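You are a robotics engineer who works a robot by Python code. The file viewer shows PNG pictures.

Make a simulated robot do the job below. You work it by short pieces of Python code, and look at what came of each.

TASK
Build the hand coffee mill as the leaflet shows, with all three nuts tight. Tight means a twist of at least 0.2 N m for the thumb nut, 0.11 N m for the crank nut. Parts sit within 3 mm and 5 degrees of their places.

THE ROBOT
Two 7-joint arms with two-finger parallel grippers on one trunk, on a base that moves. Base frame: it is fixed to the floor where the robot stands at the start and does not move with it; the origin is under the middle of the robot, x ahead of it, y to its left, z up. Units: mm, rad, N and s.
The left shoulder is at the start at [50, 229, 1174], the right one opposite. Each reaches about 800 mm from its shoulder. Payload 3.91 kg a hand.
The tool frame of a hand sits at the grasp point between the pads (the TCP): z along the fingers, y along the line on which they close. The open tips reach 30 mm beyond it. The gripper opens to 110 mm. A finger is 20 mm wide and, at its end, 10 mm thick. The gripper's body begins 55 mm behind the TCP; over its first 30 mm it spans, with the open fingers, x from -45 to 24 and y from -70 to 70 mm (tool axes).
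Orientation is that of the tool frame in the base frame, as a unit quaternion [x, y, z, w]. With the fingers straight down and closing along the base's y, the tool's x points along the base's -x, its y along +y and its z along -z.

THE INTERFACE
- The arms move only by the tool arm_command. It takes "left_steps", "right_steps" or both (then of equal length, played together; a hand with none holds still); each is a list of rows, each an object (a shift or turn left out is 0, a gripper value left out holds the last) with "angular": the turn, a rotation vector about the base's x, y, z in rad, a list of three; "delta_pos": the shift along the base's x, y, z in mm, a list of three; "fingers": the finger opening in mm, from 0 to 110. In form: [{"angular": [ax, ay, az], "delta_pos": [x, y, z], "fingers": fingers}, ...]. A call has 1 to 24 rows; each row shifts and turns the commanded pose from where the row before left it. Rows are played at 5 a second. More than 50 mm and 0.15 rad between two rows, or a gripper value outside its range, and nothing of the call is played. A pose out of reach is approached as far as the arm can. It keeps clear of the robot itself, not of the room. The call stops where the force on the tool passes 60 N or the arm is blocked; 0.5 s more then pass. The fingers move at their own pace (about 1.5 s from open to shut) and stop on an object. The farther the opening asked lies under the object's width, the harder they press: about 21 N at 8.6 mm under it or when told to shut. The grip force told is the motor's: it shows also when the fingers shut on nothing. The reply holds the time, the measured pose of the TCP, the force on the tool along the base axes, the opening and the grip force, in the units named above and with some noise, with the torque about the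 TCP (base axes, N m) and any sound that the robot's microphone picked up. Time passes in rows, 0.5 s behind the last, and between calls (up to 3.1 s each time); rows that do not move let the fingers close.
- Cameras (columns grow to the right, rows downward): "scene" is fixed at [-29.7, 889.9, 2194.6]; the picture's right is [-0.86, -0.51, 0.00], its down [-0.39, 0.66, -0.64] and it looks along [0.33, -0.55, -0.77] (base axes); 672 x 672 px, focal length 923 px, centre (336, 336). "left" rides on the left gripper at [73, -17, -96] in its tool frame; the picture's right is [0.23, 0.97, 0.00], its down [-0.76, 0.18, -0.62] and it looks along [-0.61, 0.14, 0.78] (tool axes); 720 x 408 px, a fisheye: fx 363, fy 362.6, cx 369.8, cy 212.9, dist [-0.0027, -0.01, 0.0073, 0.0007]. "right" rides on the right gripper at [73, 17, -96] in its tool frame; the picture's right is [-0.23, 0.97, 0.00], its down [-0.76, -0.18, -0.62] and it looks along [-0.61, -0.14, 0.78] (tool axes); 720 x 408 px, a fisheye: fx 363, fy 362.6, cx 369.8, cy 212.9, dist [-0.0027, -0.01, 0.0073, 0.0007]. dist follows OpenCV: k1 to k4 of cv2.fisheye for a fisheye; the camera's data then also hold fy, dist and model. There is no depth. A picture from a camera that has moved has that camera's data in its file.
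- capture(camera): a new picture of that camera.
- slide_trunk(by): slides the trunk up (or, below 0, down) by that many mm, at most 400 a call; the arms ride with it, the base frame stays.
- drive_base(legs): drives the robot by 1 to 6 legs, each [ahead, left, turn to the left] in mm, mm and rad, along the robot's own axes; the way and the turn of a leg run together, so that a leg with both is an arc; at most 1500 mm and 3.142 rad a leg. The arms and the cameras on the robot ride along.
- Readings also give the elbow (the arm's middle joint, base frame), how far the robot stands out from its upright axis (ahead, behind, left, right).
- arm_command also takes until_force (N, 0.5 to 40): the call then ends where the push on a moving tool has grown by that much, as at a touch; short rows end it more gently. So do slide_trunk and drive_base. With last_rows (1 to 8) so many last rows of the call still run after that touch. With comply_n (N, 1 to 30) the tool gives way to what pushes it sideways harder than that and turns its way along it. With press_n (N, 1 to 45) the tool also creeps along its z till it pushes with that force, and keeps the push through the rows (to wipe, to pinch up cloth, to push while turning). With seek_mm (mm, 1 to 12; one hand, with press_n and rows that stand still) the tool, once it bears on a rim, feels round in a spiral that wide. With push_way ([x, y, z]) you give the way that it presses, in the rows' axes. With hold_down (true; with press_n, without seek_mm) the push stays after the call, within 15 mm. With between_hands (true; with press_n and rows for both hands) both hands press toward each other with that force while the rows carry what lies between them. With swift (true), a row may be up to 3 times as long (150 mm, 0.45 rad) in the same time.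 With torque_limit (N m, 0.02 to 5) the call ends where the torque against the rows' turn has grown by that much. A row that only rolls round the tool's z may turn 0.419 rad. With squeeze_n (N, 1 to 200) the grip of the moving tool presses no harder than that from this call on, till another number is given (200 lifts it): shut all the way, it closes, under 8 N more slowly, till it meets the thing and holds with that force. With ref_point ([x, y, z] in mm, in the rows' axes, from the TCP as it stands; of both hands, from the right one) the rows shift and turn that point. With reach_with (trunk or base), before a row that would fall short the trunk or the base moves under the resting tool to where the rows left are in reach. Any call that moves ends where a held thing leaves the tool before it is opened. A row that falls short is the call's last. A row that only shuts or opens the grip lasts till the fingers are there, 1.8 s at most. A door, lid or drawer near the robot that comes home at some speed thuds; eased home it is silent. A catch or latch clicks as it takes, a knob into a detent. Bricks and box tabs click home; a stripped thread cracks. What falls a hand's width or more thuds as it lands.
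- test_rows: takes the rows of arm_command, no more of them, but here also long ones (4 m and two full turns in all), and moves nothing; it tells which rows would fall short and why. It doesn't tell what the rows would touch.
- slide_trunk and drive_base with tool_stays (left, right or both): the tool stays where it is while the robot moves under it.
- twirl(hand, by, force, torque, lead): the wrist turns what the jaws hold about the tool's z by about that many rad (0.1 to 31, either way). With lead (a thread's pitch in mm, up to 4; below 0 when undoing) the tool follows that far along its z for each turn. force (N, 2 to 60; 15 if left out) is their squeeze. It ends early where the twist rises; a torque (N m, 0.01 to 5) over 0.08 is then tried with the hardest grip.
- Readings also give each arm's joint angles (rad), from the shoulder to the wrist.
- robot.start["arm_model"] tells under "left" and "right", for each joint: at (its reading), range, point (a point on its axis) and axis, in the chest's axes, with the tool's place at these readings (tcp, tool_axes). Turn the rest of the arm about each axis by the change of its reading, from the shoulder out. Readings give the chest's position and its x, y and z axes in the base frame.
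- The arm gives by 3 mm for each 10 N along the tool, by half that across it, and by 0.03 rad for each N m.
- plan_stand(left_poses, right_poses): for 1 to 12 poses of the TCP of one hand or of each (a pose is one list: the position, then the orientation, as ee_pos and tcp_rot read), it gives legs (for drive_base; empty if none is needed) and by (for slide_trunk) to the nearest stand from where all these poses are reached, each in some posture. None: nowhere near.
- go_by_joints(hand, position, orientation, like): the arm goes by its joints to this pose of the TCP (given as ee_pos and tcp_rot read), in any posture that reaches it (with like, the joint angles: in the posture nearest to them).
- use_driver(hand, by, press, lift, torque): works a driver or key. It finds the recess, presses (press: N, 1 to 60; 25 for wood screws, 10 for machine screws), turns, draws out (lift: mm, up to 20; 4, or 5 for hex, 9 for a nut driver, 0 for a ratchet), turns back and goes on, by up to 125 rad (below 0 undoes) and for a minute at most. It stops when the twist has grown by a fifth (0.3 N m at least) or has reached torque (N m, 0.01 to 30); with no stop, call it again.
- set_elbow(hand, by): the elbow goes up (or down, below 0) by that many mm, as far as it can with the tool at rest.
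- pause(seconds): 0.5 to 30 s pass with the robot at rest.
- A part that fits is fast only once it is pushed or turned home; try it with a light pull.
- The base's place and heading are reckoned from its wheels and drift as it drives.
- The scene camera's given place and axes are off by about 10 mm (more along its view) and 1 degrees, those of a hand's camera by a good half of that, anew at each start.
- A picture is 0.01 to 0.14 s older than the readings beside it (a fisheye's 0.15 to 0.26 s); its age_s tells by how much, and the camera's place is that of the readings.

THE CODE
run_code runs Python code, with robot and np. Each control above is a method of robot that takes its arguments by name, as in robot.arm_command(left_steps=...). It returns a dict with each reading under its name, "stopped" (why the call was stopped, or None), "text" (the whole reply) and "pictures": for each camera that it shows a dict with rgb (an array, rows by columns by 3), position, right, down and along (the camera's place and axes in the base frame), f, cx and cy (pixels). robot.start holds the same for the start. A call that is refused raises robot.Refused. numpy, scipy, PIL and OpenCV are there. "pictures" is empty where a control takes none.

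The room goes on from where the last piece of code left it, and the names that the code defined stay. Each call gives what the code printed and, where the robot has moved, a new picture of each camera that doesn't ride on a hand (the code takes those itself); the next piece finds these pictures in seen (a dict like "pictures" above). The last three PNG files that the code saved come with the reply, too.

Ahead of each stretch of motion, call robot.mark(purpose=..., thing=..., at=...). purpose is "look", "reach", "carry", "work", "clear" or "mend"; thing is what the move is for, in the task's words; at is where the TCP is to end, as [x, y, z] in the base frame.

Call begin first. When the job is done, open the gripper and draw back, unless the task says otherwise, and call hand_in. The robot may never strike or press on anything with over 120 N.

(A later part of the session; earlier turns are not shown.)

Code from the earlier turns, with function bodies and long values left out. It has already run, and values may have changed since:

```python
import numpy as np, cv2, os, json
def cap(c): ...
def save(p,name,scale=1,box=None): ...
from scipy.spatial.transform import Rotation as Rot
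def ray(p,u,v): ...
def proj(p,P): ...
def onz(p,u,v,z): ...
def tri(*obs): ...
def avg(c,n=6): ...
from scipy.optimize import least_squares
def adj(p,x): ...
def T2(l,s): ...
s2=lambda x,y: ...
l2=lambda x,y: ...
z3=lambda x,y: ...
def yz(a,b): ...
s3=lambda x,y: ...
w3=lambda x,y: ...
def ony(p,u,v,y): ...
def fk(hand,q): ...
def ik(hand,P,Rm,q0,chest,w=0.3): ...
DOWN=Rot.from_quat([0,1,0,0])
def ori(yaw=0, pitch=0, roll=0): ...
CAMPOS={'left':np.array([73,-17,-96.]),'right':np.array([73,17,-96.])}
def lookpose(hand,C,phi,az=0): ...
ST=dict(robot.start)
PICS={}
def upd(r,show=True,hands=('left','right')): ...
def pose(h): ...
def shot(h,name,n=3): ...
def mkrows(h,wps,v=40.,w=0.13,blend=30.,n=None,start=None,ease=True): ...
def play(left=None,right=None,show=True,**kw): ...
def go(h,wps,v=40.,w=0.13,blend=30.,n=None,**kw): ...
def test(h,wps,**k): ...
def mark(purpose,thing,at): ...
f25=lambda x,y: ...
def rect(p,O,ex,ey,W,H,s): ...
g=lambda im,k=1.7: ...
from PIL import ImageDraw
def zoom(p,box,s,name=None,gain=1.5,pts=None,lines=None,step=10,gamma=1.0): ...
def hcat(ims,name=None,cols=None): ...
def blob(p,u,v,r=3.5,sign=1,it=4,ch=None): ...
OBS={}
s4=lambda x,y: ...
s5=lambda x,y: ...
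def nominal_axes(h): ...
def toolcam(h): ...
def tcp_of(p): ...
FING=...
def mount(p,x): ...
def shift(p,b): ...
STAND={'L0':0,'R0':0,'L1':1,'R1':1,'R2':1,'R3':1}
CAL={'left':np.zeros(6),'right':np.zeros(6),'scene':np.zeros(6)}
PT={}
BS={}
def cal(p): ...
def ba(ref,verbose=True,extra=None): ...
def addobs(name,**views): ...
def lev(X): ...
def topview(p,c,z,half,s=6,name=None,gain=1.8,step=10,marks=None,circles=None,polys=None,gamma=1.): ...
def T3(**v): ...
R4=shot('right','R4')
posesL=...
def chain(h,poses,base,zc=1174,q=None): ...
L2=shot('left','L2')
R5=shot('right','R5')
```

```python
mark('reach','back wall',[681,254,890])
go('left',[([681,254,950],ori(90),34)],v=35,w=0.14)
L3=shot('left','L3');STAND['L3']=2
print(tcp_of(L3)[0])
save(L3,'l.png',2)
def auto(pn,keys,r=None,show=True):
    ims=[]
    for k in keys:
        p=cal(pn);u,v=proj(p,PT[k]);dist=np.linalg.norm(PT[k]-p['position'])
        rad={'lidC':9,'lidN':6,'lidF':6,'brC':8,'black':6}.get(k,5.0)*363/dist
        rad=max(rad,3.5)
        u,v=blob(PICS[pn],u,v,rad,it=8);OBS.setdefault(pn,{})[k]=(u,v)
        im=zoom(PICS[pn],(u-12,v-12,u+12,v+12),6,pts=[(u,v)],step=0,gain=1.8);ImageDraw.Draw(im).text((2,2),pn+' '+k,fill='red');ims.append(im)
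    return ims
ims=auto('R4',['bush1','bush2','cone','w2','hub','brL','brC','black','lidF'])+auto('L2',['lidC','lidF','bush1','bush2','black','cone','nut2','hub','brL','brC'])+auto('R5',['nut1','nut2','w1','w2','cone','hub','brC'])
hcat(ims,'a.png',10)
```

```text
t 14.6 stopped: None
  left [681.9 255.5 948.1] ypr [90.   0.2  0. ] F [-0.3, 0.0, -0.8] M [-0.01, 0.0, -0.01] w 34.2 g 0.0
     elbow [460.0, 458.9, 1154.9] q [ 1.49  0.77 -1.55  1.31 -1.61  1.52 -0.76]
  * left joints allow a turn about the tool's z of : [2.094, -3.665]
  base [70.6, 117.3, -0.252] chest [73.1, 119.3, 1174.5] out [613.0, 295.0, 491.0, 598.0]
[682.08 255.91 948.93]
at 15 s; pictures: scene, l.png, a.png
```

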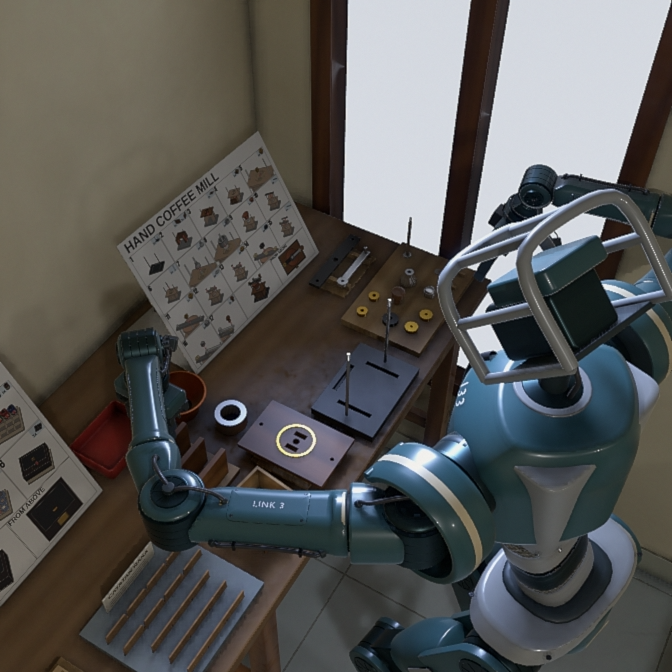

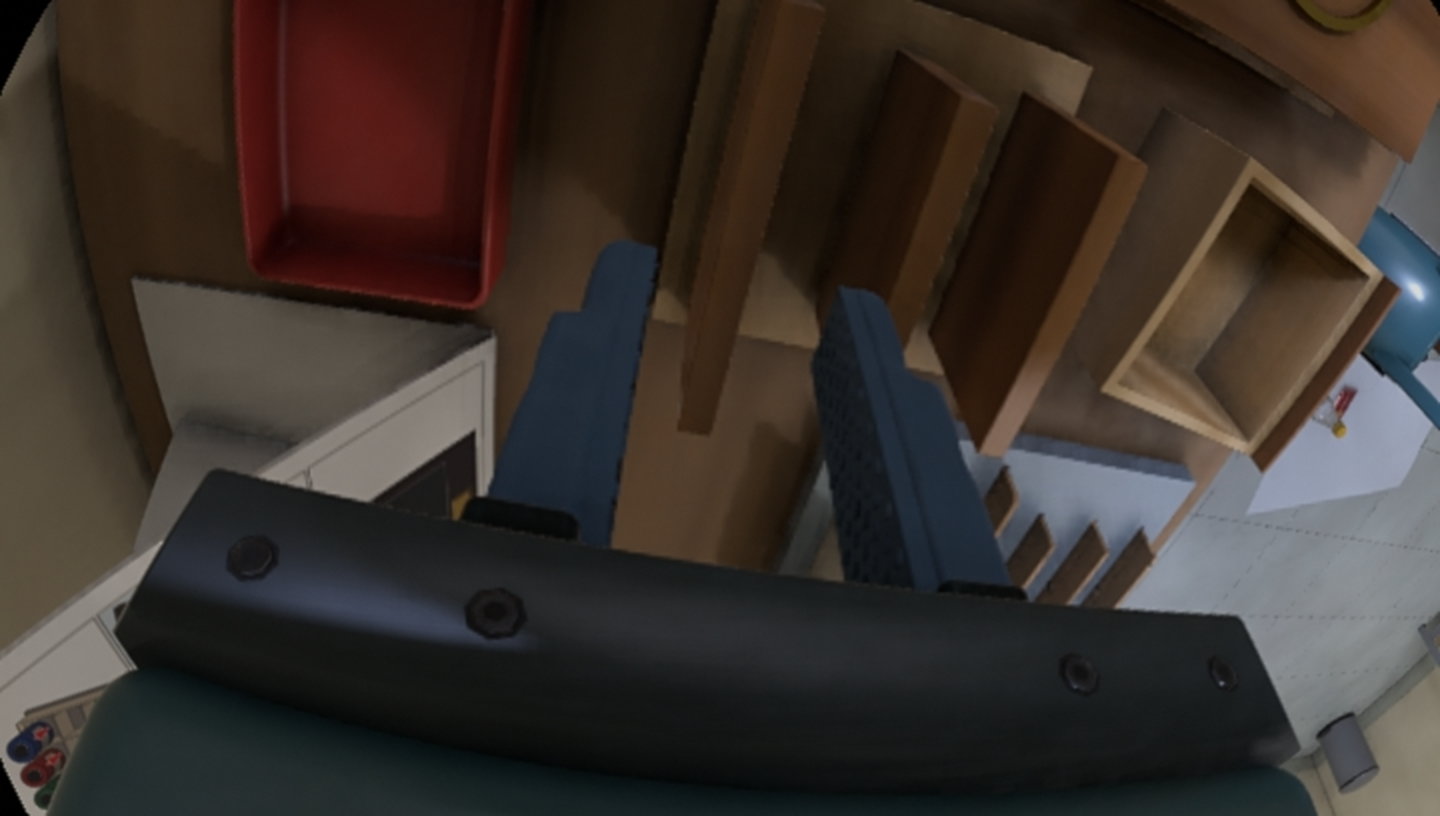

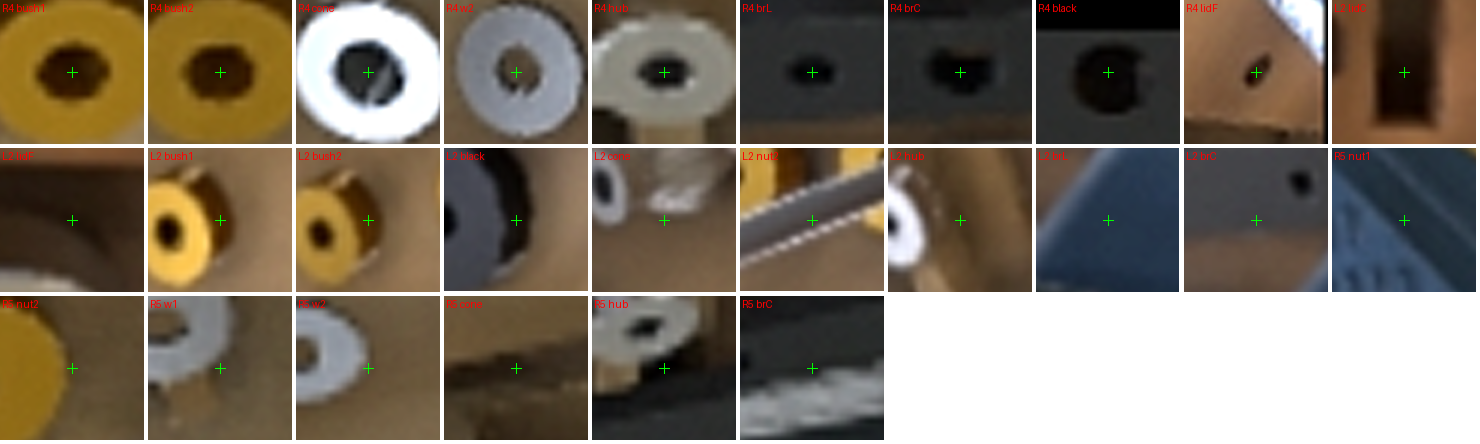

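```python
def pick(pn,d,r=4,conv=l2):
    ims=[]
    for k,xy in d.items():
        rr=xy[2] if len(xy)>2 else r
        u,v=blob(PICS[pn],*conv(*xy[:2]),rr,it=8);OBS.setdefault(pn,{})[k]=(u,v)
        im=zoom(PICS[pn],(u-12,v-12,u+12,v+12),5,pts=[(u,v)],step=0,gain=1.8);ImageDraw.Draw(im).text((2,2),pn+' '+k,fill='red');ims.append(im)
    return ims
OBS['L2']={};OBS['R5']={};del OBS['R4']['black']
ims=pick('L2',dict(lidC=(802,26,9),lidF=(796,180,6),bush1=(189,200),bush2=(137,211),black=(149,110),cone=(26,190),nut2=(81,38,3.5),hub=(170,318,3.5),brL=(219,372),brC=(151,378,5),brR=(91,384,3)))
ims+=pick('R5',dict(nut1=(1095,162,6),nut2=(988,159,6),w1=(716,215,6),w2=(675,287,5),cone=(838,366,6),hub=(994,436)))
hcat(ims,'a.png',9)
zoom(L3,(290,-2,600,240),6,'b.png',gain=2.8)
zoom(L2,(470,40,620,215),6,'c.png',gain=2.2)
```

```text
at 15 s; pictures: a.png, b.png, c.png
```

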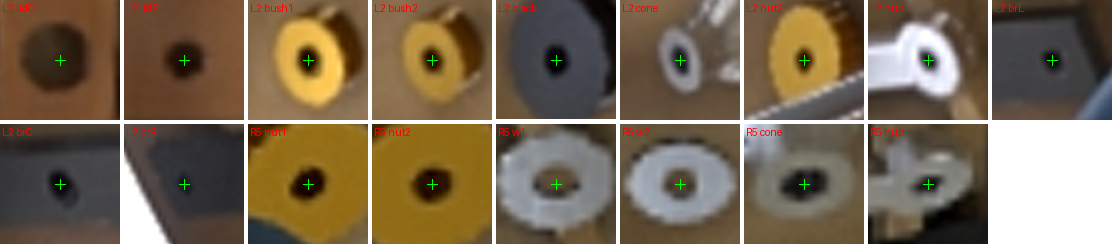

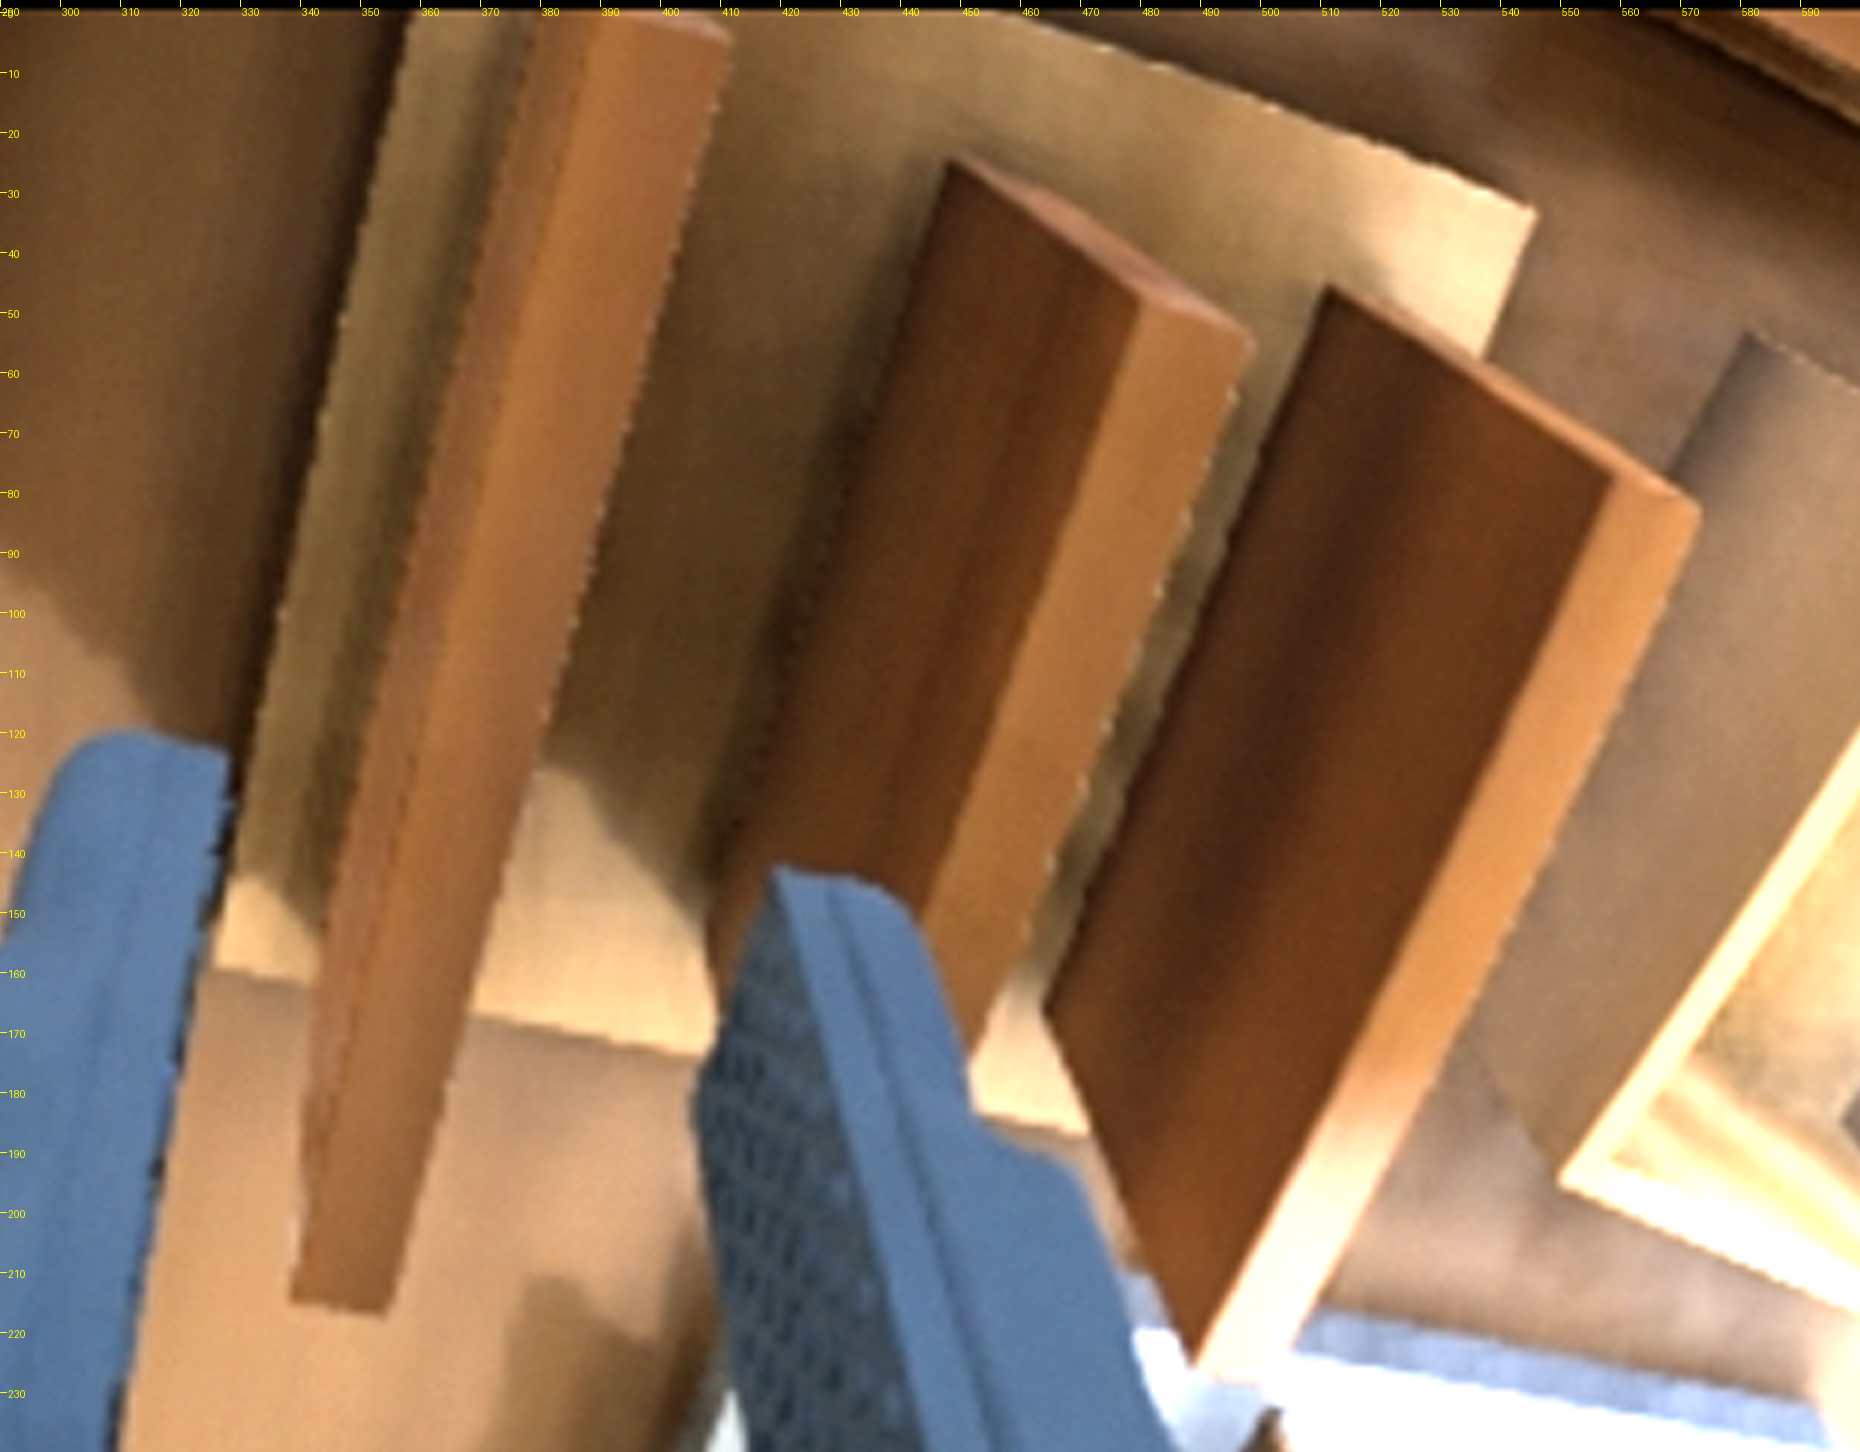

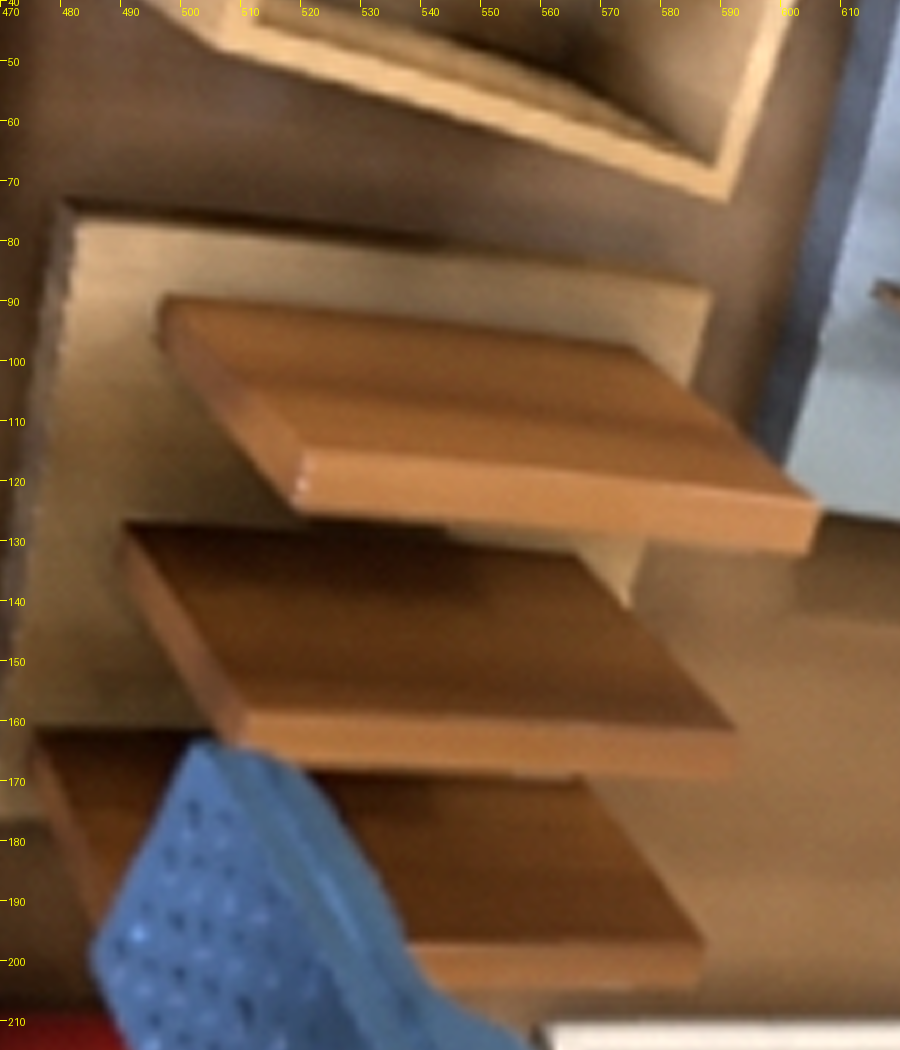

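```python
from scipy.sparse import lil_matrix
addobs('c_w1nr',L3=(573.7,82.8),L2=(520.7,114.6));addobs('c_w1fr',L3=(559.3,77),L2=(519.3,125.6));addobs('c_w1nl',L2=(607,123),L3=(501.8,229.3));addobs('c_w1fl',L2=(604.7,132.2),L3=(488.3,226.3))
addobs('c_w2nr',L3=(499,54),L2=(511,157.5));addobs('c_w2fr',L3=(480.3,47.5));addobs('c_w2nl',L2=(593,161));addobs('c_w2fl',L2=(591.7,169.3))
addobs('c_w3nr',L3=(412,3.8));addobs('c_w3nl',L3=(354.3,217.5),L2=(587.6,197));addobs('c_w3fl',L3=(338.3,214.8),L2=(586,204))
addobs('c_w1br',L2=(497.5,89));addobs('c_w1bl',L2=(575.3,97.3))
addobs('c_dBL',L2=(591,73.7),L3=(549.7,195));addobs('c_dBR',L2=(506,48),L3=(625.7,78.5))
addobs('c_rackNR',L3=(546.3,32.7),L2=(482.7,76.3),L1=(344.3,44),L0=(457.5,161.8),S0=(239.5,467.5),R1=(621,117.7))
addobs('c_pBL',L2=l2(610,69));addobs('c_pBR',L2=l2(272,116))
FING['left']+=[((10,-17.1,30),(328.6,123)),((10,17.1,30),(419,142)),((-10,17.1,30),(404.6,181))]
PN={};FP=np.array([10.,30.,0.])
def cal(p):
    if isinstance(p,str):
        q=mount(PICS[p],CAL[PICS[p]['hand']]+PN.get(p,0))
        return shift(q,BS.get(STAND.get(p),np.zeros(3)))
    return mount(p,CAL[p['hand']])
def ba(ref,verbose=True,extra=None,show=None):
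    global FP
    names=sorted({k for d in OBS.values() for k in d if sum(k in e for e in OBS.values())>=2})
    pics=[pn for pn in OBS if any(k in names for k in OBS[pn])]
    hp=[pn for pn in pics if PICS[pn]['hand']!='scene']
    st=sorted({STAND[k] for k in hp}-{ref})
    X0=[PT[k] if k in PT else tri(*[(cal(pn),*d[k]) for pn,d in OBS.items() if k in d])[0] for k in names]
    x0=np.r_[CAL['left'],CAL['right'],CAL['scene'],FP,np.ravel([BS.get(s_,np.zeros(3)) for s_ in st]),np.ravel([PN.get(p,np.zeros(6)) for p in hp]),np.ravel(X0)]
    o1=21+3*len(st);o=o1+6*len(hp)
    idx={k:i for i,k in enumerate(names)}
    D={pn:([k for k in OBS[pn] if k in idx]) for pn in pics}
    I={pn:np.array([idx[k] for k in D[pn]]) for pn in pics};U={pn:np.array([OBS[pn][k] for k in D[pn]]) for pn in pics}
    W={pn:np.array([0.7 if k.startswith(('leaf','g','c_')) else .3 for k in D[pn]])[:,None] for pn in pics}
    def f(x,rep=False):
        C={'left':x[:6],'right':x[6:12],'scene':x[12:18]};fp=x[18:21];B={s:x[21+3*i:24+3*i] for i,s in enumerate(st)}
        N=dict(zip(hp,x[o1:o].reshape(-1,6)));XA=x[o:].reshape(-1,3);res=[]
        for pn in pics:
            p=shift(mount(PICS[pn],C[PICS[pn]['hand']]+N.get(pn,0)),B.get(STAND.get(pn),np.zeros(3)))
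            e=proj(p,XA[I[pn]])-U[pn];res.append((e/W[pn]).ravel())
            if rep: print(pn,'rms %.2f'%np.sqrt((e**2).mean()),'noise',np.degrees(N.get(pn,np.zeros(6))[:3]).round(2),N.get(pn,np.zeros(6))[3:].round(1),{k:ee.round(1).tolist() for k,ee in zip(D[pn],e) if np.abs(ee).max()>1.0})
        for h in('left','right'):
            A=np.array([a for a,b in FING[h]],float);A[:,0]*=fp[0]/10;A[:,2]=fp[1];A[:,1]+=np.sign(A[:,1])*fp[2]
            e=proj(mount(toolcam(h),C[h]),A)-np.array([b for a,b in FING[h]])
            res.append(e.ravel()/.6)
            if rep: print('fing',h,e.round(1).tolist())
            res+= [C[h][:3]/.01,C[h][3:]/[4,4,10]]
        res+=[C['scene'][:3]/.02,C['scene'][3:]/15,(fp-[10,30,0])/[.5,.7,.5]]
        for b in B.values(): res.append(b/[30,30,.05])
        res.append((x[o1:o].reshape(-1,6)/[.0012,.0012,.0012,.5,.5,.5]).ravel())
        if extra: res.append(extra(dict(zip(names,XA))))
        return np.concatenate(res)
    s=least_squares(f,x0,loss='soft_l1',x_scale='jac',max_nfev=30);x=s.x
    CAL.update(left=x[:6],right=x[6:12],scene=x[12:18]);FP=x[18:21];BS.clear();BS.update({s_:x[21+3*i:24+3*i] for i,s_ in enumerate(st)})
    PN.update(zip(hp,x[o1:o].reshape(-1,6)));PT.update(zip(names,x[o:].reshape(-1,3)))
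    cov=np.linalg.pinv(s.jac.T@s.jac);sd=np.sqrt(np.diag(cov))
    if verbose:
        f(x,True)
        for i,h in enumerate(CAL): print(h,np.degrees(CAL[h][:3]),CAL[h][3:],'sd',np.degrees(sd[6*i:6*i+3]),sd[6*i+3:6*i+6])
        print('FP',FP,{k:v.round(4).tolist() for k,v in BS.items()})
    for i,k in enumerate(names):
        if show is None or k.startswith(show): print(k,PT[k].round(1),sd[o+3*i:o+3*i+3].round(1))
ba(2,extra=lev,show=('c_w','s','rod','lid','c_p','c_d'))
```

```text
L0 rms 0.51 noise [ 0.01 -0.02 -0.03] [-0.2  0.1  0.1] {'leafBR': [-1.2, -0.4], 'c_w1nr': [2.0, -0.4], 'c_w2nr': [2.2, -0.2], 'c_w3nr': [1.7, -0.2]}
R0 rms 0.24 noise [ 0.03  0.03 -0.  ] [ 0.1 -0.1 -0.3] {}
R1 rms 0.33 noise [-0.02  0.   -0.03] [-0.3 -0.2 -0.3] {'c_w3nl': [0.6, 1.8]}
L1 rms 0.48 noise [-0.04  0.03  0.01] [0.8 0.3 0.3] {'c_w3nr': [1.0, 0.8]}
S1 rms 0.17 noise [0. 0. 0.] [0. 0. 0.] {}
S0 rms 0.40 noise [0. 0. 0.] [0. 0. 0.] {}
R3 rms 0.15 noise [ 0.   -0.    0.01] [-0.2 -0.1  0.1] {}
R2 rms 0.15 noise [0.   0.02 0.01] [ 0.6 -0.   0. ] {}
R4 rms 0.09 noise [-0.01 -0.21  0.01] [-1.8 -0.   0.2] {}
L2 rms 0.35 noise [-0.02  0.43 -0.11] [ 5.8  0.4 -0.2] {'c_pBL': [1.3, 0.3]}
R5 rms 0.11 noise [ 0.02  0.02 -0.  ] [ 0.3 -0.2  0.2] {}
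L3 rms 0.71 noise [0.03 0.   0.68] [  2.5 -11.5  -7.8] {'c_w2nr': [0.3, -1.2], 'c_w3nr': [0.3, -2.4], 'c_dBR': [-0.1, 1.3]}
fing left [[0.8, -0.5], [-0.4, -0.6], [-0.3, -0.0], [-0.0, -0.6], [-0.4, 0.3], [-0.2, 0.4], [-0.1, 1.1]]
fing right [[-0.5, -0.5], [0.6, 1.6], [0.4, 0.3], [-0.5, -0.1]]
left [-0.73  0.98  0.1 ] [-1.92  1.61  3.07] sd [0.14 0.12 0.09] [0.35 0.6  0.94]
right [-0.55  0.28  0.01] [-1.64  5.94 13.5 ] sd [0.13 0.11 0.09] [0.35 0.59 0.87]
scene [1.76 1.25 0.86] [-14.03   0.93  -9.49] sd [0.13 0.16 0.13] [4.73 4.14 4.49]
FP [ 9.72 30.12  0.78] {0: [-8.394, -9.0565, -0.0232], 1: [-8.0438, -8.1111, -0.0209]}
c_dBL [543.3 277.6 856.8] [1.2 1.7 1.7]
c_dBR [529.2 180.8 855.9] [1.1 1.5 1.6]
c_dFL [446.5 294.  863.9] [1.4 1.9 1.9]
c_dFRb [431.9 198.1 795.1] [1.3 1.7 2.3]
c_dknob [423.7 246.8 834.3] [1.3 1.7 1.9]
c_pBL [526.9   1.8 816.4] [1.1 1.3 1.3]
c_pBR [ 523.4 -188.8  816.3] [1.1 1.3 1.3]
c_pFL [395.1   5.1 816.3] [1.2 1.4 1.3]
c_pFR [ 390.8 -185.3  816.3] [1.1 1.2 1.3]
c_w1bl [586.1 294.4 813.3] [1.4 1.8 2. ]
c_w1br [584.5 195.  812.8] [1.3 1.6 1.9]
c_w1fl [594.7 293.5 883. ] [1.3 1.8 1.6]
c_w1fr [594.2 194.6 880.8] [1.2 1.5 1.5]
c_w1nl [584.5 294.1 882.8] [1.3 1.7 1.6]
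c_w1nr [584.2 194.3 880.4] [1.2 1.5 1.5]
c_w2fl [639.8 293.2 882.6] [1.6 1.9 2. ]
c_w2fr [639.9 194.2 880.5] [1.3 1.6 1.5]
c_w2nl [631.1 293.6 880.6] [1.5 1.9 1.9]
c_w2nr [630.1 194.  880.4] [1.3 1.6 1.5]
c_w3fl [685.3 302.7 883.7] [1.4 1.9 1.7]
c_w3fr [683.5 182.  882.6] [1.7 1.6 2. ]
c_w3nl [676.  302.8 882.8] [1.4 1.9 1.7]
c_w3nr [675.9 182.8 880.2] [1.4 1.9 1.7]
lidC [506.8  90.  830.4] [1.  1.3 1.4]
lidF [582.2  88.1 830.5] [1.1 1.3 1.4]
lidN [431.3  91.6 830.5] [1.  1.2 1.4]
rodL [459.9 -16.9 991.3] [0.8 1.1 1.1]
rodR [ 457.5 -167.6  991.3] [0.8 1.1 1.1]
sBl [510.3 -57.5 816.3] [1.  1.1 1.3]
sBr [ 508.8 -128.6  816.4] [1.  1.1 1.3]
sLb [491.  -37.6 816.3] [1.  1.2 1.3]
sLf [419.8 -35.4 816.4] [0.9 1.1 1.3]
sRb [ 488.9 -148.1  816.3] [1.  1.1 1.3]
sRf [ 418.  -146.4  816.3] [0.9 1.1 1.3]
at 15 s; pictures: none, as the robot has not moved
```

```python
import inspect
_ls=least_squares
def least_squares(f,x0,**k):
    if k.get('loss')=='soft_l1': k['loss']='linear';k['max_nfev']=60
    return _ls(f,x0,**k)
PN.clear()
ba(2,extra=lev,show=('c_w','s','rod','lid','c_p','c_d'))
```

```text
L0 rms 0.62 noise [-0.01 -0.11 -0.04] [-0.   0.1  0.2] {'leafBR': [-1.9, -0.2], 'c_w1nr': [1.8, -0.6], 'c_w2nr': [2.3, -0.2], 'c_w3nr': [2.3, -0.2]}
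R0 rms 0.22 noise [ 0.   -0.   -0.08] [-0.1 -0.  -0.3] {}
R1 rms 0.43 noise [-0.01  0.04 -0.06] [-0.9 -0.2 -0.7] {'leafBR': [-0.2, 1.1], 'c_w1nl': [1.0, -0.0], 'c_w3nl': [1.2, 2.1]}
L1 rms 0.71 noise [-0.07  0.01  0.05] [ 1.5  0.9 -0.4] {'c_w2nr': [1.4, 0.3], 'c_w2fr': [1.6, 0.7], 'c_w3nr': [2.3, 1.2]}
S1 rms 0.23 noise [0. 0. 0.] [0. 0. 0.] {}
S0 rms 0.53 noise [0. 0. 0.] [0. 0. 0.] {'c_w2fr': [-1.3, 0.7], 'c_w3nr': [-1.3, 1.5]}
R3 rms 0.46 noise [0.   0.03 0.07] [ 0.  -0.3  0.3] {'leafBR': [1.1, -0.4]}
R2 rms 0.27 noise [-0.    0.04  0.02] [ 0.6 -0.   0.1] {}
R4 rms 0.17 noise [ 0.01 -0.19  0.06] [-1.5 -0.3  0.9] {}
L2 rms 0.43 noise [-0.04  0.49 -0.06] [ 5.1  0.5 -0.7] {'c_pBL': [1.7, 0.3]}
R5 rms 0.19 noise [0.05 0.05 0.01] [ 0.6 -0.3  0.6] {}
L3 rms 0.93 noise [0.28 0.1  0.08] [ 1.9 -4.5 -2.9] {'c_w2nr': [0.6, -2.1], 'c_w2fr': [0.8, -1.3], 'c_w3nr': [0.7, -2.4], 'c_w3nl': [0.2, -1.1], 'c_dBL': [-0.8, 1.2], 'c_dBR': [-0.2, 1.3], 'c_rackNR': [0.0, 1.2]}
fing left [[1.5, -0.0], [-0.1, -0.4], [-2.8, 0.1], [-2.4, -0.9], [-2.3, 0.4], [0.2, 1.2], [0.3, 1.4]]
fing right [[-0.6, -0.8], [0.4, 1.6], [0.9, 0.1], [-0.1, -0.3]]
left [-0.66  1.63  0.16] [-3.37  2.09 -0.99] sd [0.11 0.08 0.07] [0.25 0.54 0.75]
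right [-0.35  0.52  0.04] [-2.39  6.71 11.6 ] sd [0.11 0.08 0.06] [0.27 0.52 0.72]
scene [1.31 1.03 0.66] [ -7.38 -11.35 -21.81] sd [0.1  0.12 0.09] [3.69 3.23 2.63]
FP [ 9.91 30.56  1.88] {0: [-8.3671, -8.2182, -0.0228], 1: [-7.7788, -6.9093, -0.0196]}
c_dBL [540.4 281.6 859.5] [0.6 0.6 1.1]
c_dBR [526.8 183.8 857.8] [0.6 0.6 1.1]
c_dFL [443.  297.5 867. ] [0.8 1.  1.4]
c_dFRb [428.6 201.5 797.3] [0.8 0.9 1.7]
c_dknob [420.3 250.2 836.9] [0.8 1.  1.5]
c_pBL [525.    4.  817.6] [0.7 0.6 1. ]
c_pBR [ 522.2 -186.4  817.5] [0.8 0.9 1. ]
c_pFL [392.9   7.4 817.6] [0.9 0.9 1. ]
c_pFR [ 389.3 -183.5  817.5] [0.9 0.9 1. ]
c_w1bl [583.3 299.3 815.7] [0.9 0.9 1.6]
c_w1br [582.2 199.2 814.4] [0.8 0.7 1.6]
c_w1fl [592.3 298.2 885.7] [0.6 0.7 1.1]
c_w1fr [592.3 198.6 882.6] [0.6 0.5 1. ]
c_w1nl [582.  298.6 885.4] [0.6 0.7 1.1]
c_w1nr [582.3 198.  882.2] [0.6 0.5 1. ]
c_w2fl [637.5 297.9 885.8] [1.  0.9 1.6]
c_w2fr [638.7 198.8 882. ] [0.6 0.5 1.1]
c_w2nl [629.  298.4 883.3] [0.9 0.9 1.5]
c_w2nr [628.8 198.4 881.9] [0.5 0.5 1.1]
c_w3fl [683.4 307.9 887. ] [0.6 0.8 1.2]
c_w3fr [682.1 186.1 884.6] [1.2 0.7 1.7]
c_w3nl [674.  308.2 885.6] [0.6 0.8 1.2]
c_w3nr [675.3 188.2 881.3] [0.5 0.5 1.2]
lidC [504.4  92.6 832.1] [0.5 0.4 1. ]
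lidF [580.3  91.2 832. ] [0.6 0.4 1. ]
lidN [428.8  94.2 832.1] [0.6 0.5 1. ]
rodL [458.4 -16.1 993.4] [0.6 0.5 1. ]
rodR [ 456.2 -166.2  993.4] [0.6 0.6 0.9]
sBl [508.6 -55.  817.5] [0.6 0.5 1. ]
sBr [ 507.4 -126.2  817.6] [0.7 0.5 1. ]
sLb [489.2 -35.  817.5] [0.7 0.5 1. ]
sLf [417.8 -33.1 817.6] [0.6 0.6 1. ]
sRb [ 487.4 -145.8  817.5] [0.7 0.6 1. ]
sRf [ 416.3 -144.4  817.5] [0.7 0.6 1. ]
at 15 s; pictures: none, as the robot has not moved
```

```python
R6=shot('right','R6');STAND['R6']=2
print(R5['position'],R6['position'],np.array(R5['along']).round(4).tolist(),np.array(R6['along']).round(4).tolist())
ims=pick('R6',dict(nut1=(1095,162,6),nut2=(988,159,6),w1=(716,215,6),w2=(675,287,5),cone=(838,366,6),hub=(994,436)))
print({k:(np.array(OBS['R6'][k])-OBS['R5'][k]).round(1).tolist() for k in OBS['R6']})
L3b=shot('left','L3b');print(L3['position'],L3b['position'],np.abs(L3b['rgb'].astype(int)-L3['rgb']).mean())
hcat(ims,'a.png');save(R6,'r.png',1)
```

```text
[ 259.2 -372.7 1048.6] [ 261.2 -372.8 1049.4] [0.7784, -0.2001, -0.595] [0.7764, -0.2022, -0.597]
{'nut1': [0.0, 0.8], 'nut2': [0.7, 1.4], 'w1': [11.1, 1.8], 'w2': [-6.2, -11.7], 'cone': [-5.2, -8.4], 'hub': [0.4, -7.4]}
[ 698.9  183.1 1045.1] [ 698.9  183.1 1045.1] 2.642876270878722
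at 15 s; pictures: a.png, r.png
```

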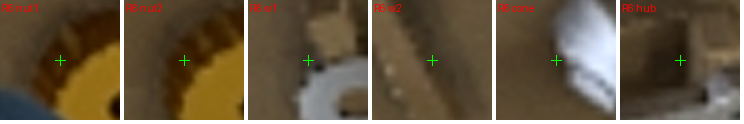

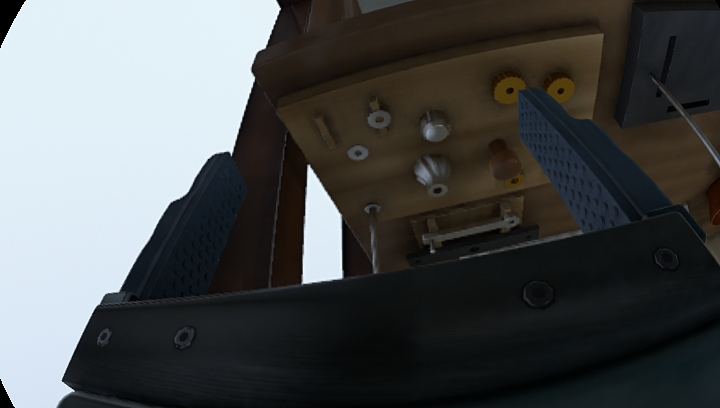

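```python
for i in range(3):
    r=upd(robot.pause(seconds=0.5),False);p=cap('left');p['hand']='left'
    print(r['t'],r['left_ee_pos'],tcp_of(p)[0],(tcp_of(p)[1]*DOWN.inv()).as_euler('ZYX',degrees=True),r['chest position'],r['left_contact_force'])
L3c=shot('left','L3c');STAND['L3c']=2
g=lambda p:cv2.cvtColor(p['rgb'],cv2.COLOR_RGB2GRAY).astype(np.float32)
print(cv2.phaseCorrelate(g(L3)[:110,360:600],g(L3c)[:110,360:600]))
OBS['R6']={}
ims=pick('R6',dict(nut1=(561,91,5),w1=(379,119,6),w2=(358,153,5),cone=(438,189,6),hub=(511.5,222)),conv=lambda x,y:(x,y))
hcat(ims,'a.png')
STAND['L2']=STAND['R5']=1.5
PN.clear();ba(2,extra=lev,show=('c_w','s','rod','lid','c_p','c_d'))
```

```text
15.1 [681.8, 255.4, 947.8] [680.37 257.2  948.34] [89.73  0.11 -0.07] [73.1, 119.2, 1174.5] [0.4, 0.3, 0.6]
15.6 [681.8, 255.5, 947.8] [680.37 257.2  948.34] [89.72  0.11 -0.07] [73.1, 119.2, 1174.5] [0.0, 0.5, 0.1]
16.1 [681.8, 255.5, 947.9] [680.38 257.2  948.34] [89.72  0.11 -0.07] [73.1, 119.2, 1174.5] [-0.7, -0.7, -0.8]
((1.5888191527419906, -0.17657637367999968), 0.9494177814324697)
L0 rms 0.46 noise [ 0.01 -0.09 -0.04] [-0.6  0.  -0.2] {'c_w1nr': [1.8, -0.4], 'c_w2nr': [1.8, -0.2], 'c_w3nr': [1.3, -0.2]}
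R0 rms 0.20 noise [0.04 0.09 0.  ] [ 0.6 -0.2 -0. ] {}
R1 rms 0.30 noise [ 0.    0.06 -0.04] [ 0.2 -0.2 -0.1] {'c_w3nl': [0.1, 1.5]}
L1 rms 0.35 noise [-0.02 -0.02 -0.01] [0.2 0.1 0.2] {}
S1 rms 0.17 noise [0. 0. 0.] [0. 0. 0.] {}
S0 rms 0.33 noise [0. 0. 0.] [0. 0. 0.] {}
R3 rms 0.23 noise [ 0.01 -0.    0.03] [-0.2 -0.3  0.1] {}
R2 rms 0.19 noise [0.   0.03 0.02] [ 0.5 -0.   0. ] {}
R4 rms 0.14 noise [-0.02 -0.1   0.01] [-0.7  0.2  0. ] {}
L2 rms 0.35 noise [-0.02  0.17  0.01] [ 1.3  0.5 -0. ] {'c_pBL': [1.1, 0.3]}
R5 rms 0.11 noise [-0.01 -0.15  0.01] [-1.4  0.1 -0. ] {}
L3 rms 0.33 noise [0.03 0.03 0.03] [ 0.6 -0.6 -0.5] {}
R6 rms 0.17 noise [-0.01  0.07 -0.  ] [ 0.9 -0.1  0.2] {}
fing left [[0.8, -0.3], [-0.4, -0.7], [-0.4, -0.0], [-0.0, -0.8], [-0.4, 0.4], [-0.4, 0.4], [-0.1, 1.0]]
fing right [[-0.4, -0.6], [0.5, 1.3], [0.4, 0.2], [-0.5, -0.5]]
left [-0.64  1.01  0.13] [-1.98  1.92  3.03] sd [0.11 0.08 0.06] [0.25 0.53 0.76]
right [-0.56  0.24  0.01] [-1.51  6.09 13.46] sd [0.11 0.08 0.06] [0.26 0.52 0.71]
scene [ 1.76  0.39 -0.28] [-1.33  5.05 -7.25] sd [0.1  0.13 0.1 ] [3.76 3.27 2.7 ]
FP [ 9.65 30.    0.77] {0: [0.8887, 1.4435, 0.0028], 1: [0.7088, 1.6233, 0.0043], 1.5: [9.0161, 14.7867, 0.0297]}
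c_dBL [542.5 289.  857.6] [0.7 0.7 1.2]
c_dBR [530.6 192.1 857.3] [0.7 0.6 1.1]
c_dFL [445.4 302.5 865.5] [1.  1.1 1.5]
c_dFRb [433.2 206.7 797.1] [0.9 0.9 1.7]
c_dknob [424.  255.  835.9] [0.9 1.  1.6]
c_pBL [532.7  13.5 818.1] [0.8 0.7 1. ]
c_pBR [ 534.1 -176.1  818.1] [0.9 0.9 1. ]
c_pFL [401.6  13.6 818.1] [1.  0.9 1. ]
c_pFR [ 402.1 -176.   818.1] [1.  0.9 1. ]
c_w1bl [584.4 306.2 814.8] [0.9 0.9 1.6]
c_w1br [585.1 207.4 814.5] [0.9 0.7 1.6]
c_w1fl [593.4 306.1 883.6] [0.7 0.8 1.2]
c_w1fr [594.7 207.  882.5] [0.6 0.6 1.1]
c_w1nl [583.2 306.4 883.3] [0.7 0.8 1.2]
c_w1nr [584.9 206.4 882.1] [0.7 0.6 1.1]
c_w2fl [638.  306.5 883.5] [1.  1.  1.6]
c_w2fr [640.  207.2 882.3] [0.6 0.6 1.2]
c_w2nl [629.4 306.7 881.7] [1.  0.9 1.5]
c_w2nr [630.3 206.9 882.2] [0.6 0.6 1.1]
c_w3fl [683.8 317.4 883.4] [0.7 0.9 1.3]
c_w3fr [684.1 196.9 883.8] [1.2 0.8 1.7]
c_w3nl [674.4 317.4 882.6] [0.6 0.9 1.2]
c_w3nr [675.8 196.7 882.2] [0.6 0.6 1.2]
lidC [510.5 101.  832.2] [0.6 0.5 1. ]
lidF [585.5 101.  832.3] [0.6 0.5 1. ]
lidN [435.4 100.7 832.2] [0.7 0.6 1. ]
rodL [466.9  -6.4 992.3] [0.7 0.6 1. ]
rodR [ 468.2 -156.7  992.2] [0.7 0.6 0.9]
sBl [517.7 -45.8 818. ] [0.7 0.6 1. ]
sBr [ 518.1 -116.5  818.1] [0.7 0.6 1. ]
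sLb [498.  -26.5 818.1] [0.7 0.6 1. ]
sLf [427.1 -26.1 818.2] [0.7 0.6 1. ]
sRb [ 498.7 -136.5  818.1] [0.7 0.6 1. ]
sRf [ 428.1 -136.6  818.1] [0.7 0.7 1. ]
at 16 s; pictures: scene, a.png
```

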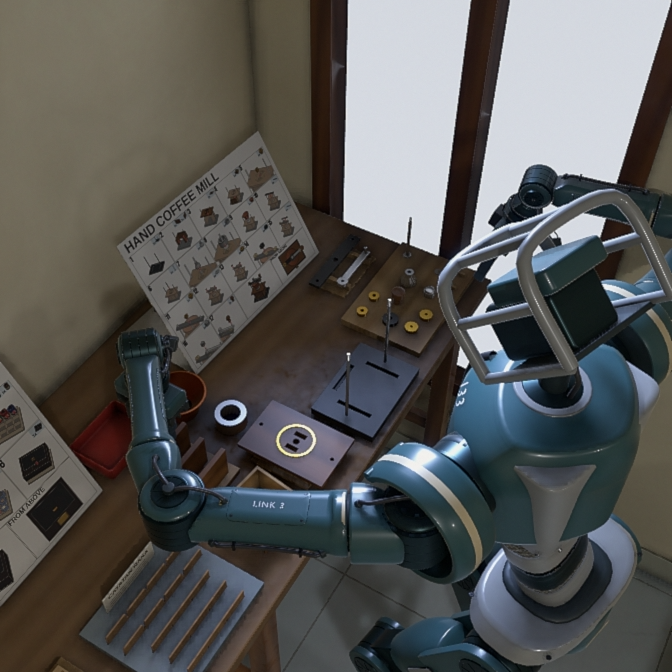

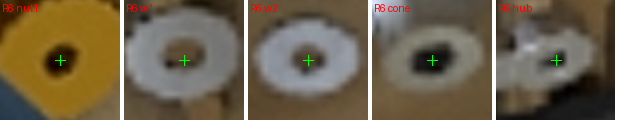

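```python
def fuse(p):
    if p['hand']=='scene' or p.get('fused'): return p
    t,Rm=tcp_of(p); t2=(t+p['tcp'])/2; R2_=Rot.concatenate([Rm,Rot.from_quat(p['quat'])]).mean()
    p['raw']={k:p[k] for k in('position','right','down','along')}
    A=R2_.apply(nominal_axes(p['hand']))
    p.update(position=t2+R2_.apply(CAMPOS[p['hand']]),right=A[0],down=A[1],along=A[2],fused=True,T=t2,R=R2_)
    return p
for k in PICS: fuse(PICS[k])
_shot=shot
CUR=2
def shot(h,name,n=3):
    p=fuse(_shot(h,name,n))
    if h!='scene': STAND[name]=CUR
    return p
def pose(h):
    p=cap(h);p['hand']=h;p['tcp']=np.array(ST[h+'_ee_pos']);p['quat']=np.array(ST[h+'_tcp_rot']);fuse(p)
    return p['T'],p['R']
def ypr(Rm): return (Rm*DOWN.inv()).as_euler('ZYX',degrees=True)
PN.clear();ba(2,extra=lev,show=('c_w3','sB'))
print(pose('left')[0],ypr(pose('left')[1]))
```

```text
L0 rms 0.45 noise [ 0.   -0.09 -0.03] [-0.6  0.1 -0.3] {'c_w1nr': [1.8, -0.4], 'c_w2nr': [1.8, -0.2], 'c_w3nr': [1.3, -0.2]}
R0 rms 0.21 noise [ 0.05  0.08 -0.03] [ 0.6 -0.3  0.1] {}
R1 rms 0.30 noise [ 0.    0.07 -0.05] [ 0.3 -0.2 -0.3] {'c_w3nl': [0.1, 1.5]}
L1 rms 0.34 noise [-0.01 -0.01 -0.01] [0.2 0.  0.2] {}
S1 rms 0.18 noise [0. 0. 0.] [0. 0. 0.] {}
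S0 rms 0.33 noise [0. 0. 0.] [0. 0. 0.] {}
R3 rms 0.15 noise [0.02 0.02 0.02] [ 0.1 -0.3 -0. ] {}
R2 rms 0.04 noise [-0.  0.  0.] [ 0.1 -0.   0. ] {}
R4 rms 0.15 noise [-0.03 -0.1   0.04] [-0.7  0.3  0.2] {}
L2 rms 0.35 noise [-0.01  0.15 -0.01] [0.9 0.2 0.3] {'c_pBL': [1.0, 0.3]}
R5 rms 0.11 noise [ 0.01 -0.12  0.02] [-1.  -0.1 -0. ] {}
L3 rms 0.34 noise [0.01 0.02 0.04] [ 0.5 -0.3 -0.4] {}
R6 rms 0.16 noise [-0.04  0.05  0.01] [0.6 0.2 0.1] {}
fing left [[0.7, -0.3], [-0.5, -0.6], [-0.1, -0.1], [0.3, -0.8], [-0.3, 0.4], [-0.5, 0.3], [-0.2, 0.9]]
fing right [[-0.4, -0.7], [0.5, 1.1], [0.4, 0.3], [-0.5, -0.4]]
left [-0.65  0.88  0.15] [-1.68  1.78  3.54] sd [0.11 0.08 0.06] [0.25 0.53 0.76]
right [-0.65  0.15 -0.04] [-1.23  5.78 13.74] sd [0.11 0.08 0.06] [0.26 0.52 0.71]
scene [ 1.84  0.42 -0.25] [-2.4   8.17 -7.29] sd [0.1  0.13 0.1 ] [3.76 3.27 2.7 ]
FP [ 9.63 30.08  0.65] {0: [-0.1862, 2.1482, 0.0036], 1: [0.8903, 2.1325, 0.0044], 1.5: [8.5454, 15.2217, 0.0297]}
c_w3fl [683.8 317.7 882.8] [0.6 0.9 1.3]
c_w3fr [684.1 197.3 883.2] [1.2 0.8 1.7]
c_w3nl [674.5 317.7 881.9] [0.6 0.9 1.2]
c_w3nr [675.8 197.1 881.6] [0.6 0.6 1.2]
sBl [517.6 -45.3 817.6] [0.7 0.6 1. ]
sBr [ 517.9 -116.1  817.7] [0.7 0.6 1. ]
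[681.09 256.35 948.12] [89.74  0.14 -0.04]
at 16 s; pictures: none, as the robot has not moved
```

```python
def fing(h,w,n=1,**kw): return play(**{h:[{'fingers':float(w)}]*n},**kw)
mark('reach','back wall',[679.6,257.4,886])
go('left',[([679.6,257.4,886],ori(90.5),30)],v=25)
fing('left',0)
GB=pose('left');print(GB[0],ypr(GB[1]))
mark('carry','back wall',[517.8,-80.7,890])
go('left',[(GB[0]+[0,0,22],None)],v=10)
L4=shot('left','L4');save(L4,'l.png',2)
```

```text
t 17.2 stopped: None
  left [680.7 257.4 886.8] ypr [90.6 -0.2 -0.2] F [-0.5, 0.4, -0.1] M [-0.01, 0.0, 0.0] w 30.3 g 0.0
     elbow [457.6, 454.3, 1133.2] q [ 1.42  0.74 -1.63  1.28 -1.64  1.39 -0.76]
  * left joints allow a turn about the tool's z of : [2.094, -3.665]
  base [70.6, 117.3, -0.252] chest [72.8, 117.9, 1169.7] out [612.0, 295.0, 487.0, 598.0]
t 18.0 stopped: None
  left [679.4 257.8 886.4] ypr [90.5 -0.2  0.1] F [-1.9, 0.3, 0.8] M [0.02, 0.13, -0.02] w 9.5 g 21.3
     elbow [459.9, 451.6, 1133.4] q [ 1.42  0.75 -1.63  1.28 -1.63  1.39 -0.76]
  * left_mean force : [-1.07, -0.13, -0.01]
  * right_mean force : [0.11, -0.19, 0.05]
  * left joints allow a turn about the tool's z of : [2.094, -3.665]
  base [70.6, 117.3, -0.252] chest [72.5, 118.0, 1169.7] out [611.0, 295.0, 487.0, 598.0]
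[679.47 257.48 885.85] [90.53 -0.19  0.08]
t 19.2 stopped: None
  left [680.8 256.9 907.9] ypr [90.6 -0.2 -0.2] F [-0.4, -0.4, -1.3] M [-0.01, -0.02, 0.01] w 9.5 g 21.4
     elbow [459.4, 457.8, 1144.2] q [ 1.45  0.76 -1.61  1.29 -1.62  1.43 -0.75]
  * left joints allow a turn about the tool's z of : [2.094, -3.665]
  base [70.6, 117.3, -0.252] chest [72.8, 118.0, 1169.7] out [612.0, 295.0, 489.0, 598.0]
at 19 s; pictures: scene, l.png
```

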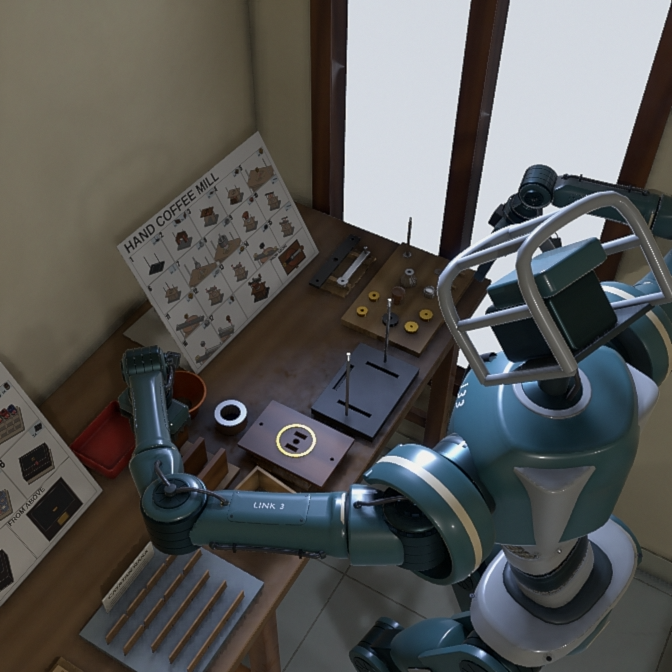

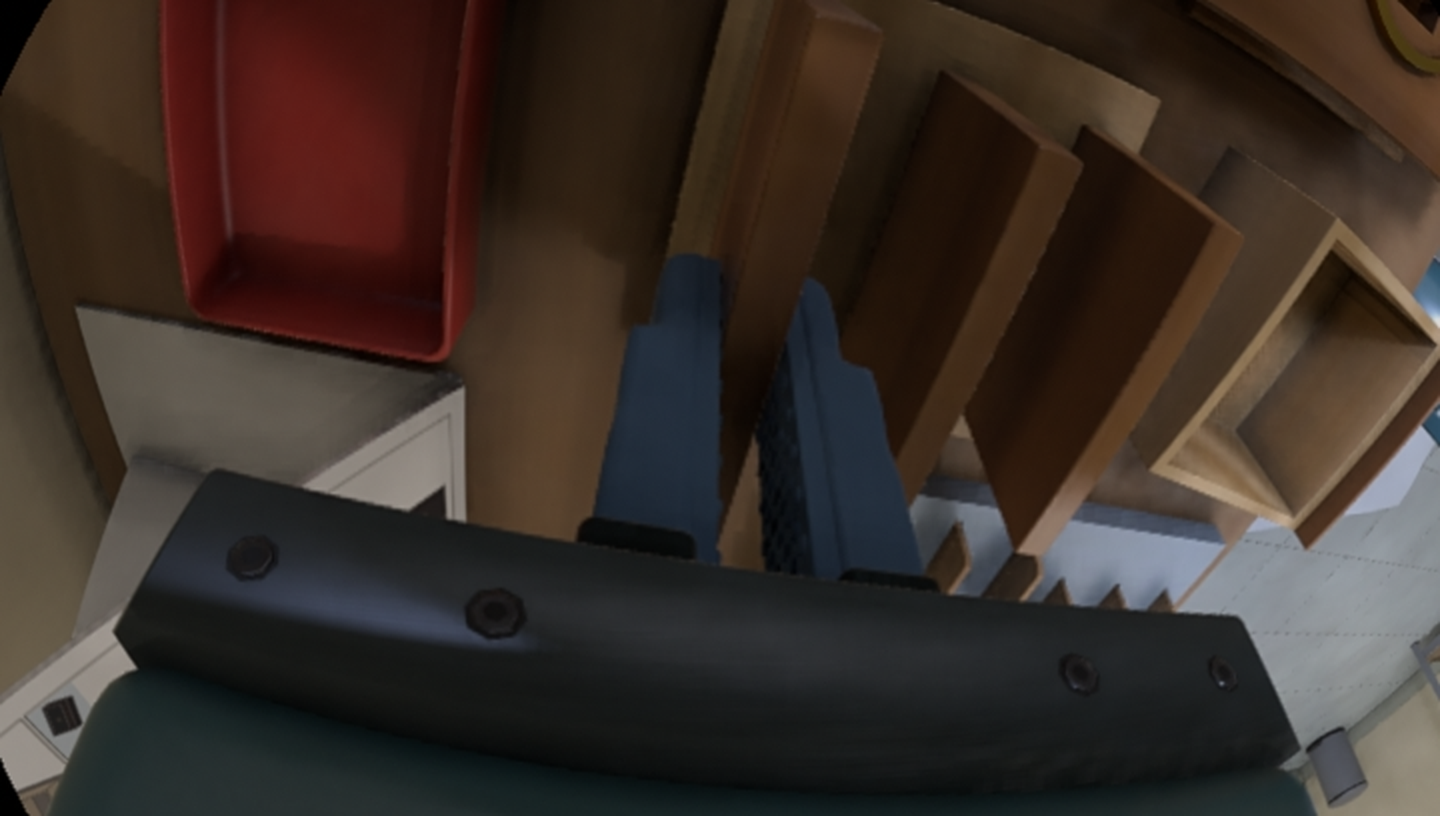

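```python
mark('carry','back wall',[517.8,-80.7,890])
go('left',[([678,252,992],None),([560,20,990],ori(90.3)),([518,-80.7,975],None),([516,-80.7,918],None)],v=38)
upd(robot.pause(seconds=0.5),False)
L5=shot('left','L5');print(L5['T'],ypr(L5['R']))
def slotpoly(a,b,w=10.6):
    a,b=PT[a],PT[b];d=(b-a)/np.linalg.norm(b-a);n=np.array([-d[1],d[0],0])*w/2
    return [a+n,b+n,b-n,a-n]
def seg3(p,pts,close=True,n=8):
    pts=list(pts)+([pts[0]] if close else [])
    return proj(p,np.concatenate([np.linspace(a,b,n) for a,b in zip(pts[:-1],pts[1:])]))
p=cal('L5')
zoom(L5,(230,-2,680,260),4,'a.png',gain=2.8,lines=[seg3(p,slotpoly(*s_)) for s_ in(('sBl','sBr'),('sLf','sLb'),('sRf','sRb'))]+[seg3(p,[PT[k] for k in('c_pBL','c_pBR','c_pFR','c_pFL')])],step=20)
```

```text
t 22.6 stopped: None
  left [518.  -83.6 916.9] ypr [90.1  0.4  0.1] F [0.0, 0.3, -0.3] M [-0.02, -0.01, 0.0] w 9.5 g 20.9
     elbow [468.0, 214.0, 1136.2] q [ 1.46 -0.05 -1.63  1.15 -1.65  1.47 -0.1 ]
  * left joints allow a turn about the tool's z of : [2.793, -3.142]
  base [70.6, 117.3, -0.252] chest [71.7, 119.2, 1173.6] out [542.0, 295.0, 295.0, 598.0]
[517.9  -82.67 917.19] [90.09  0.38  0.09]
at 23 s; pictures: scene, a.png
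```

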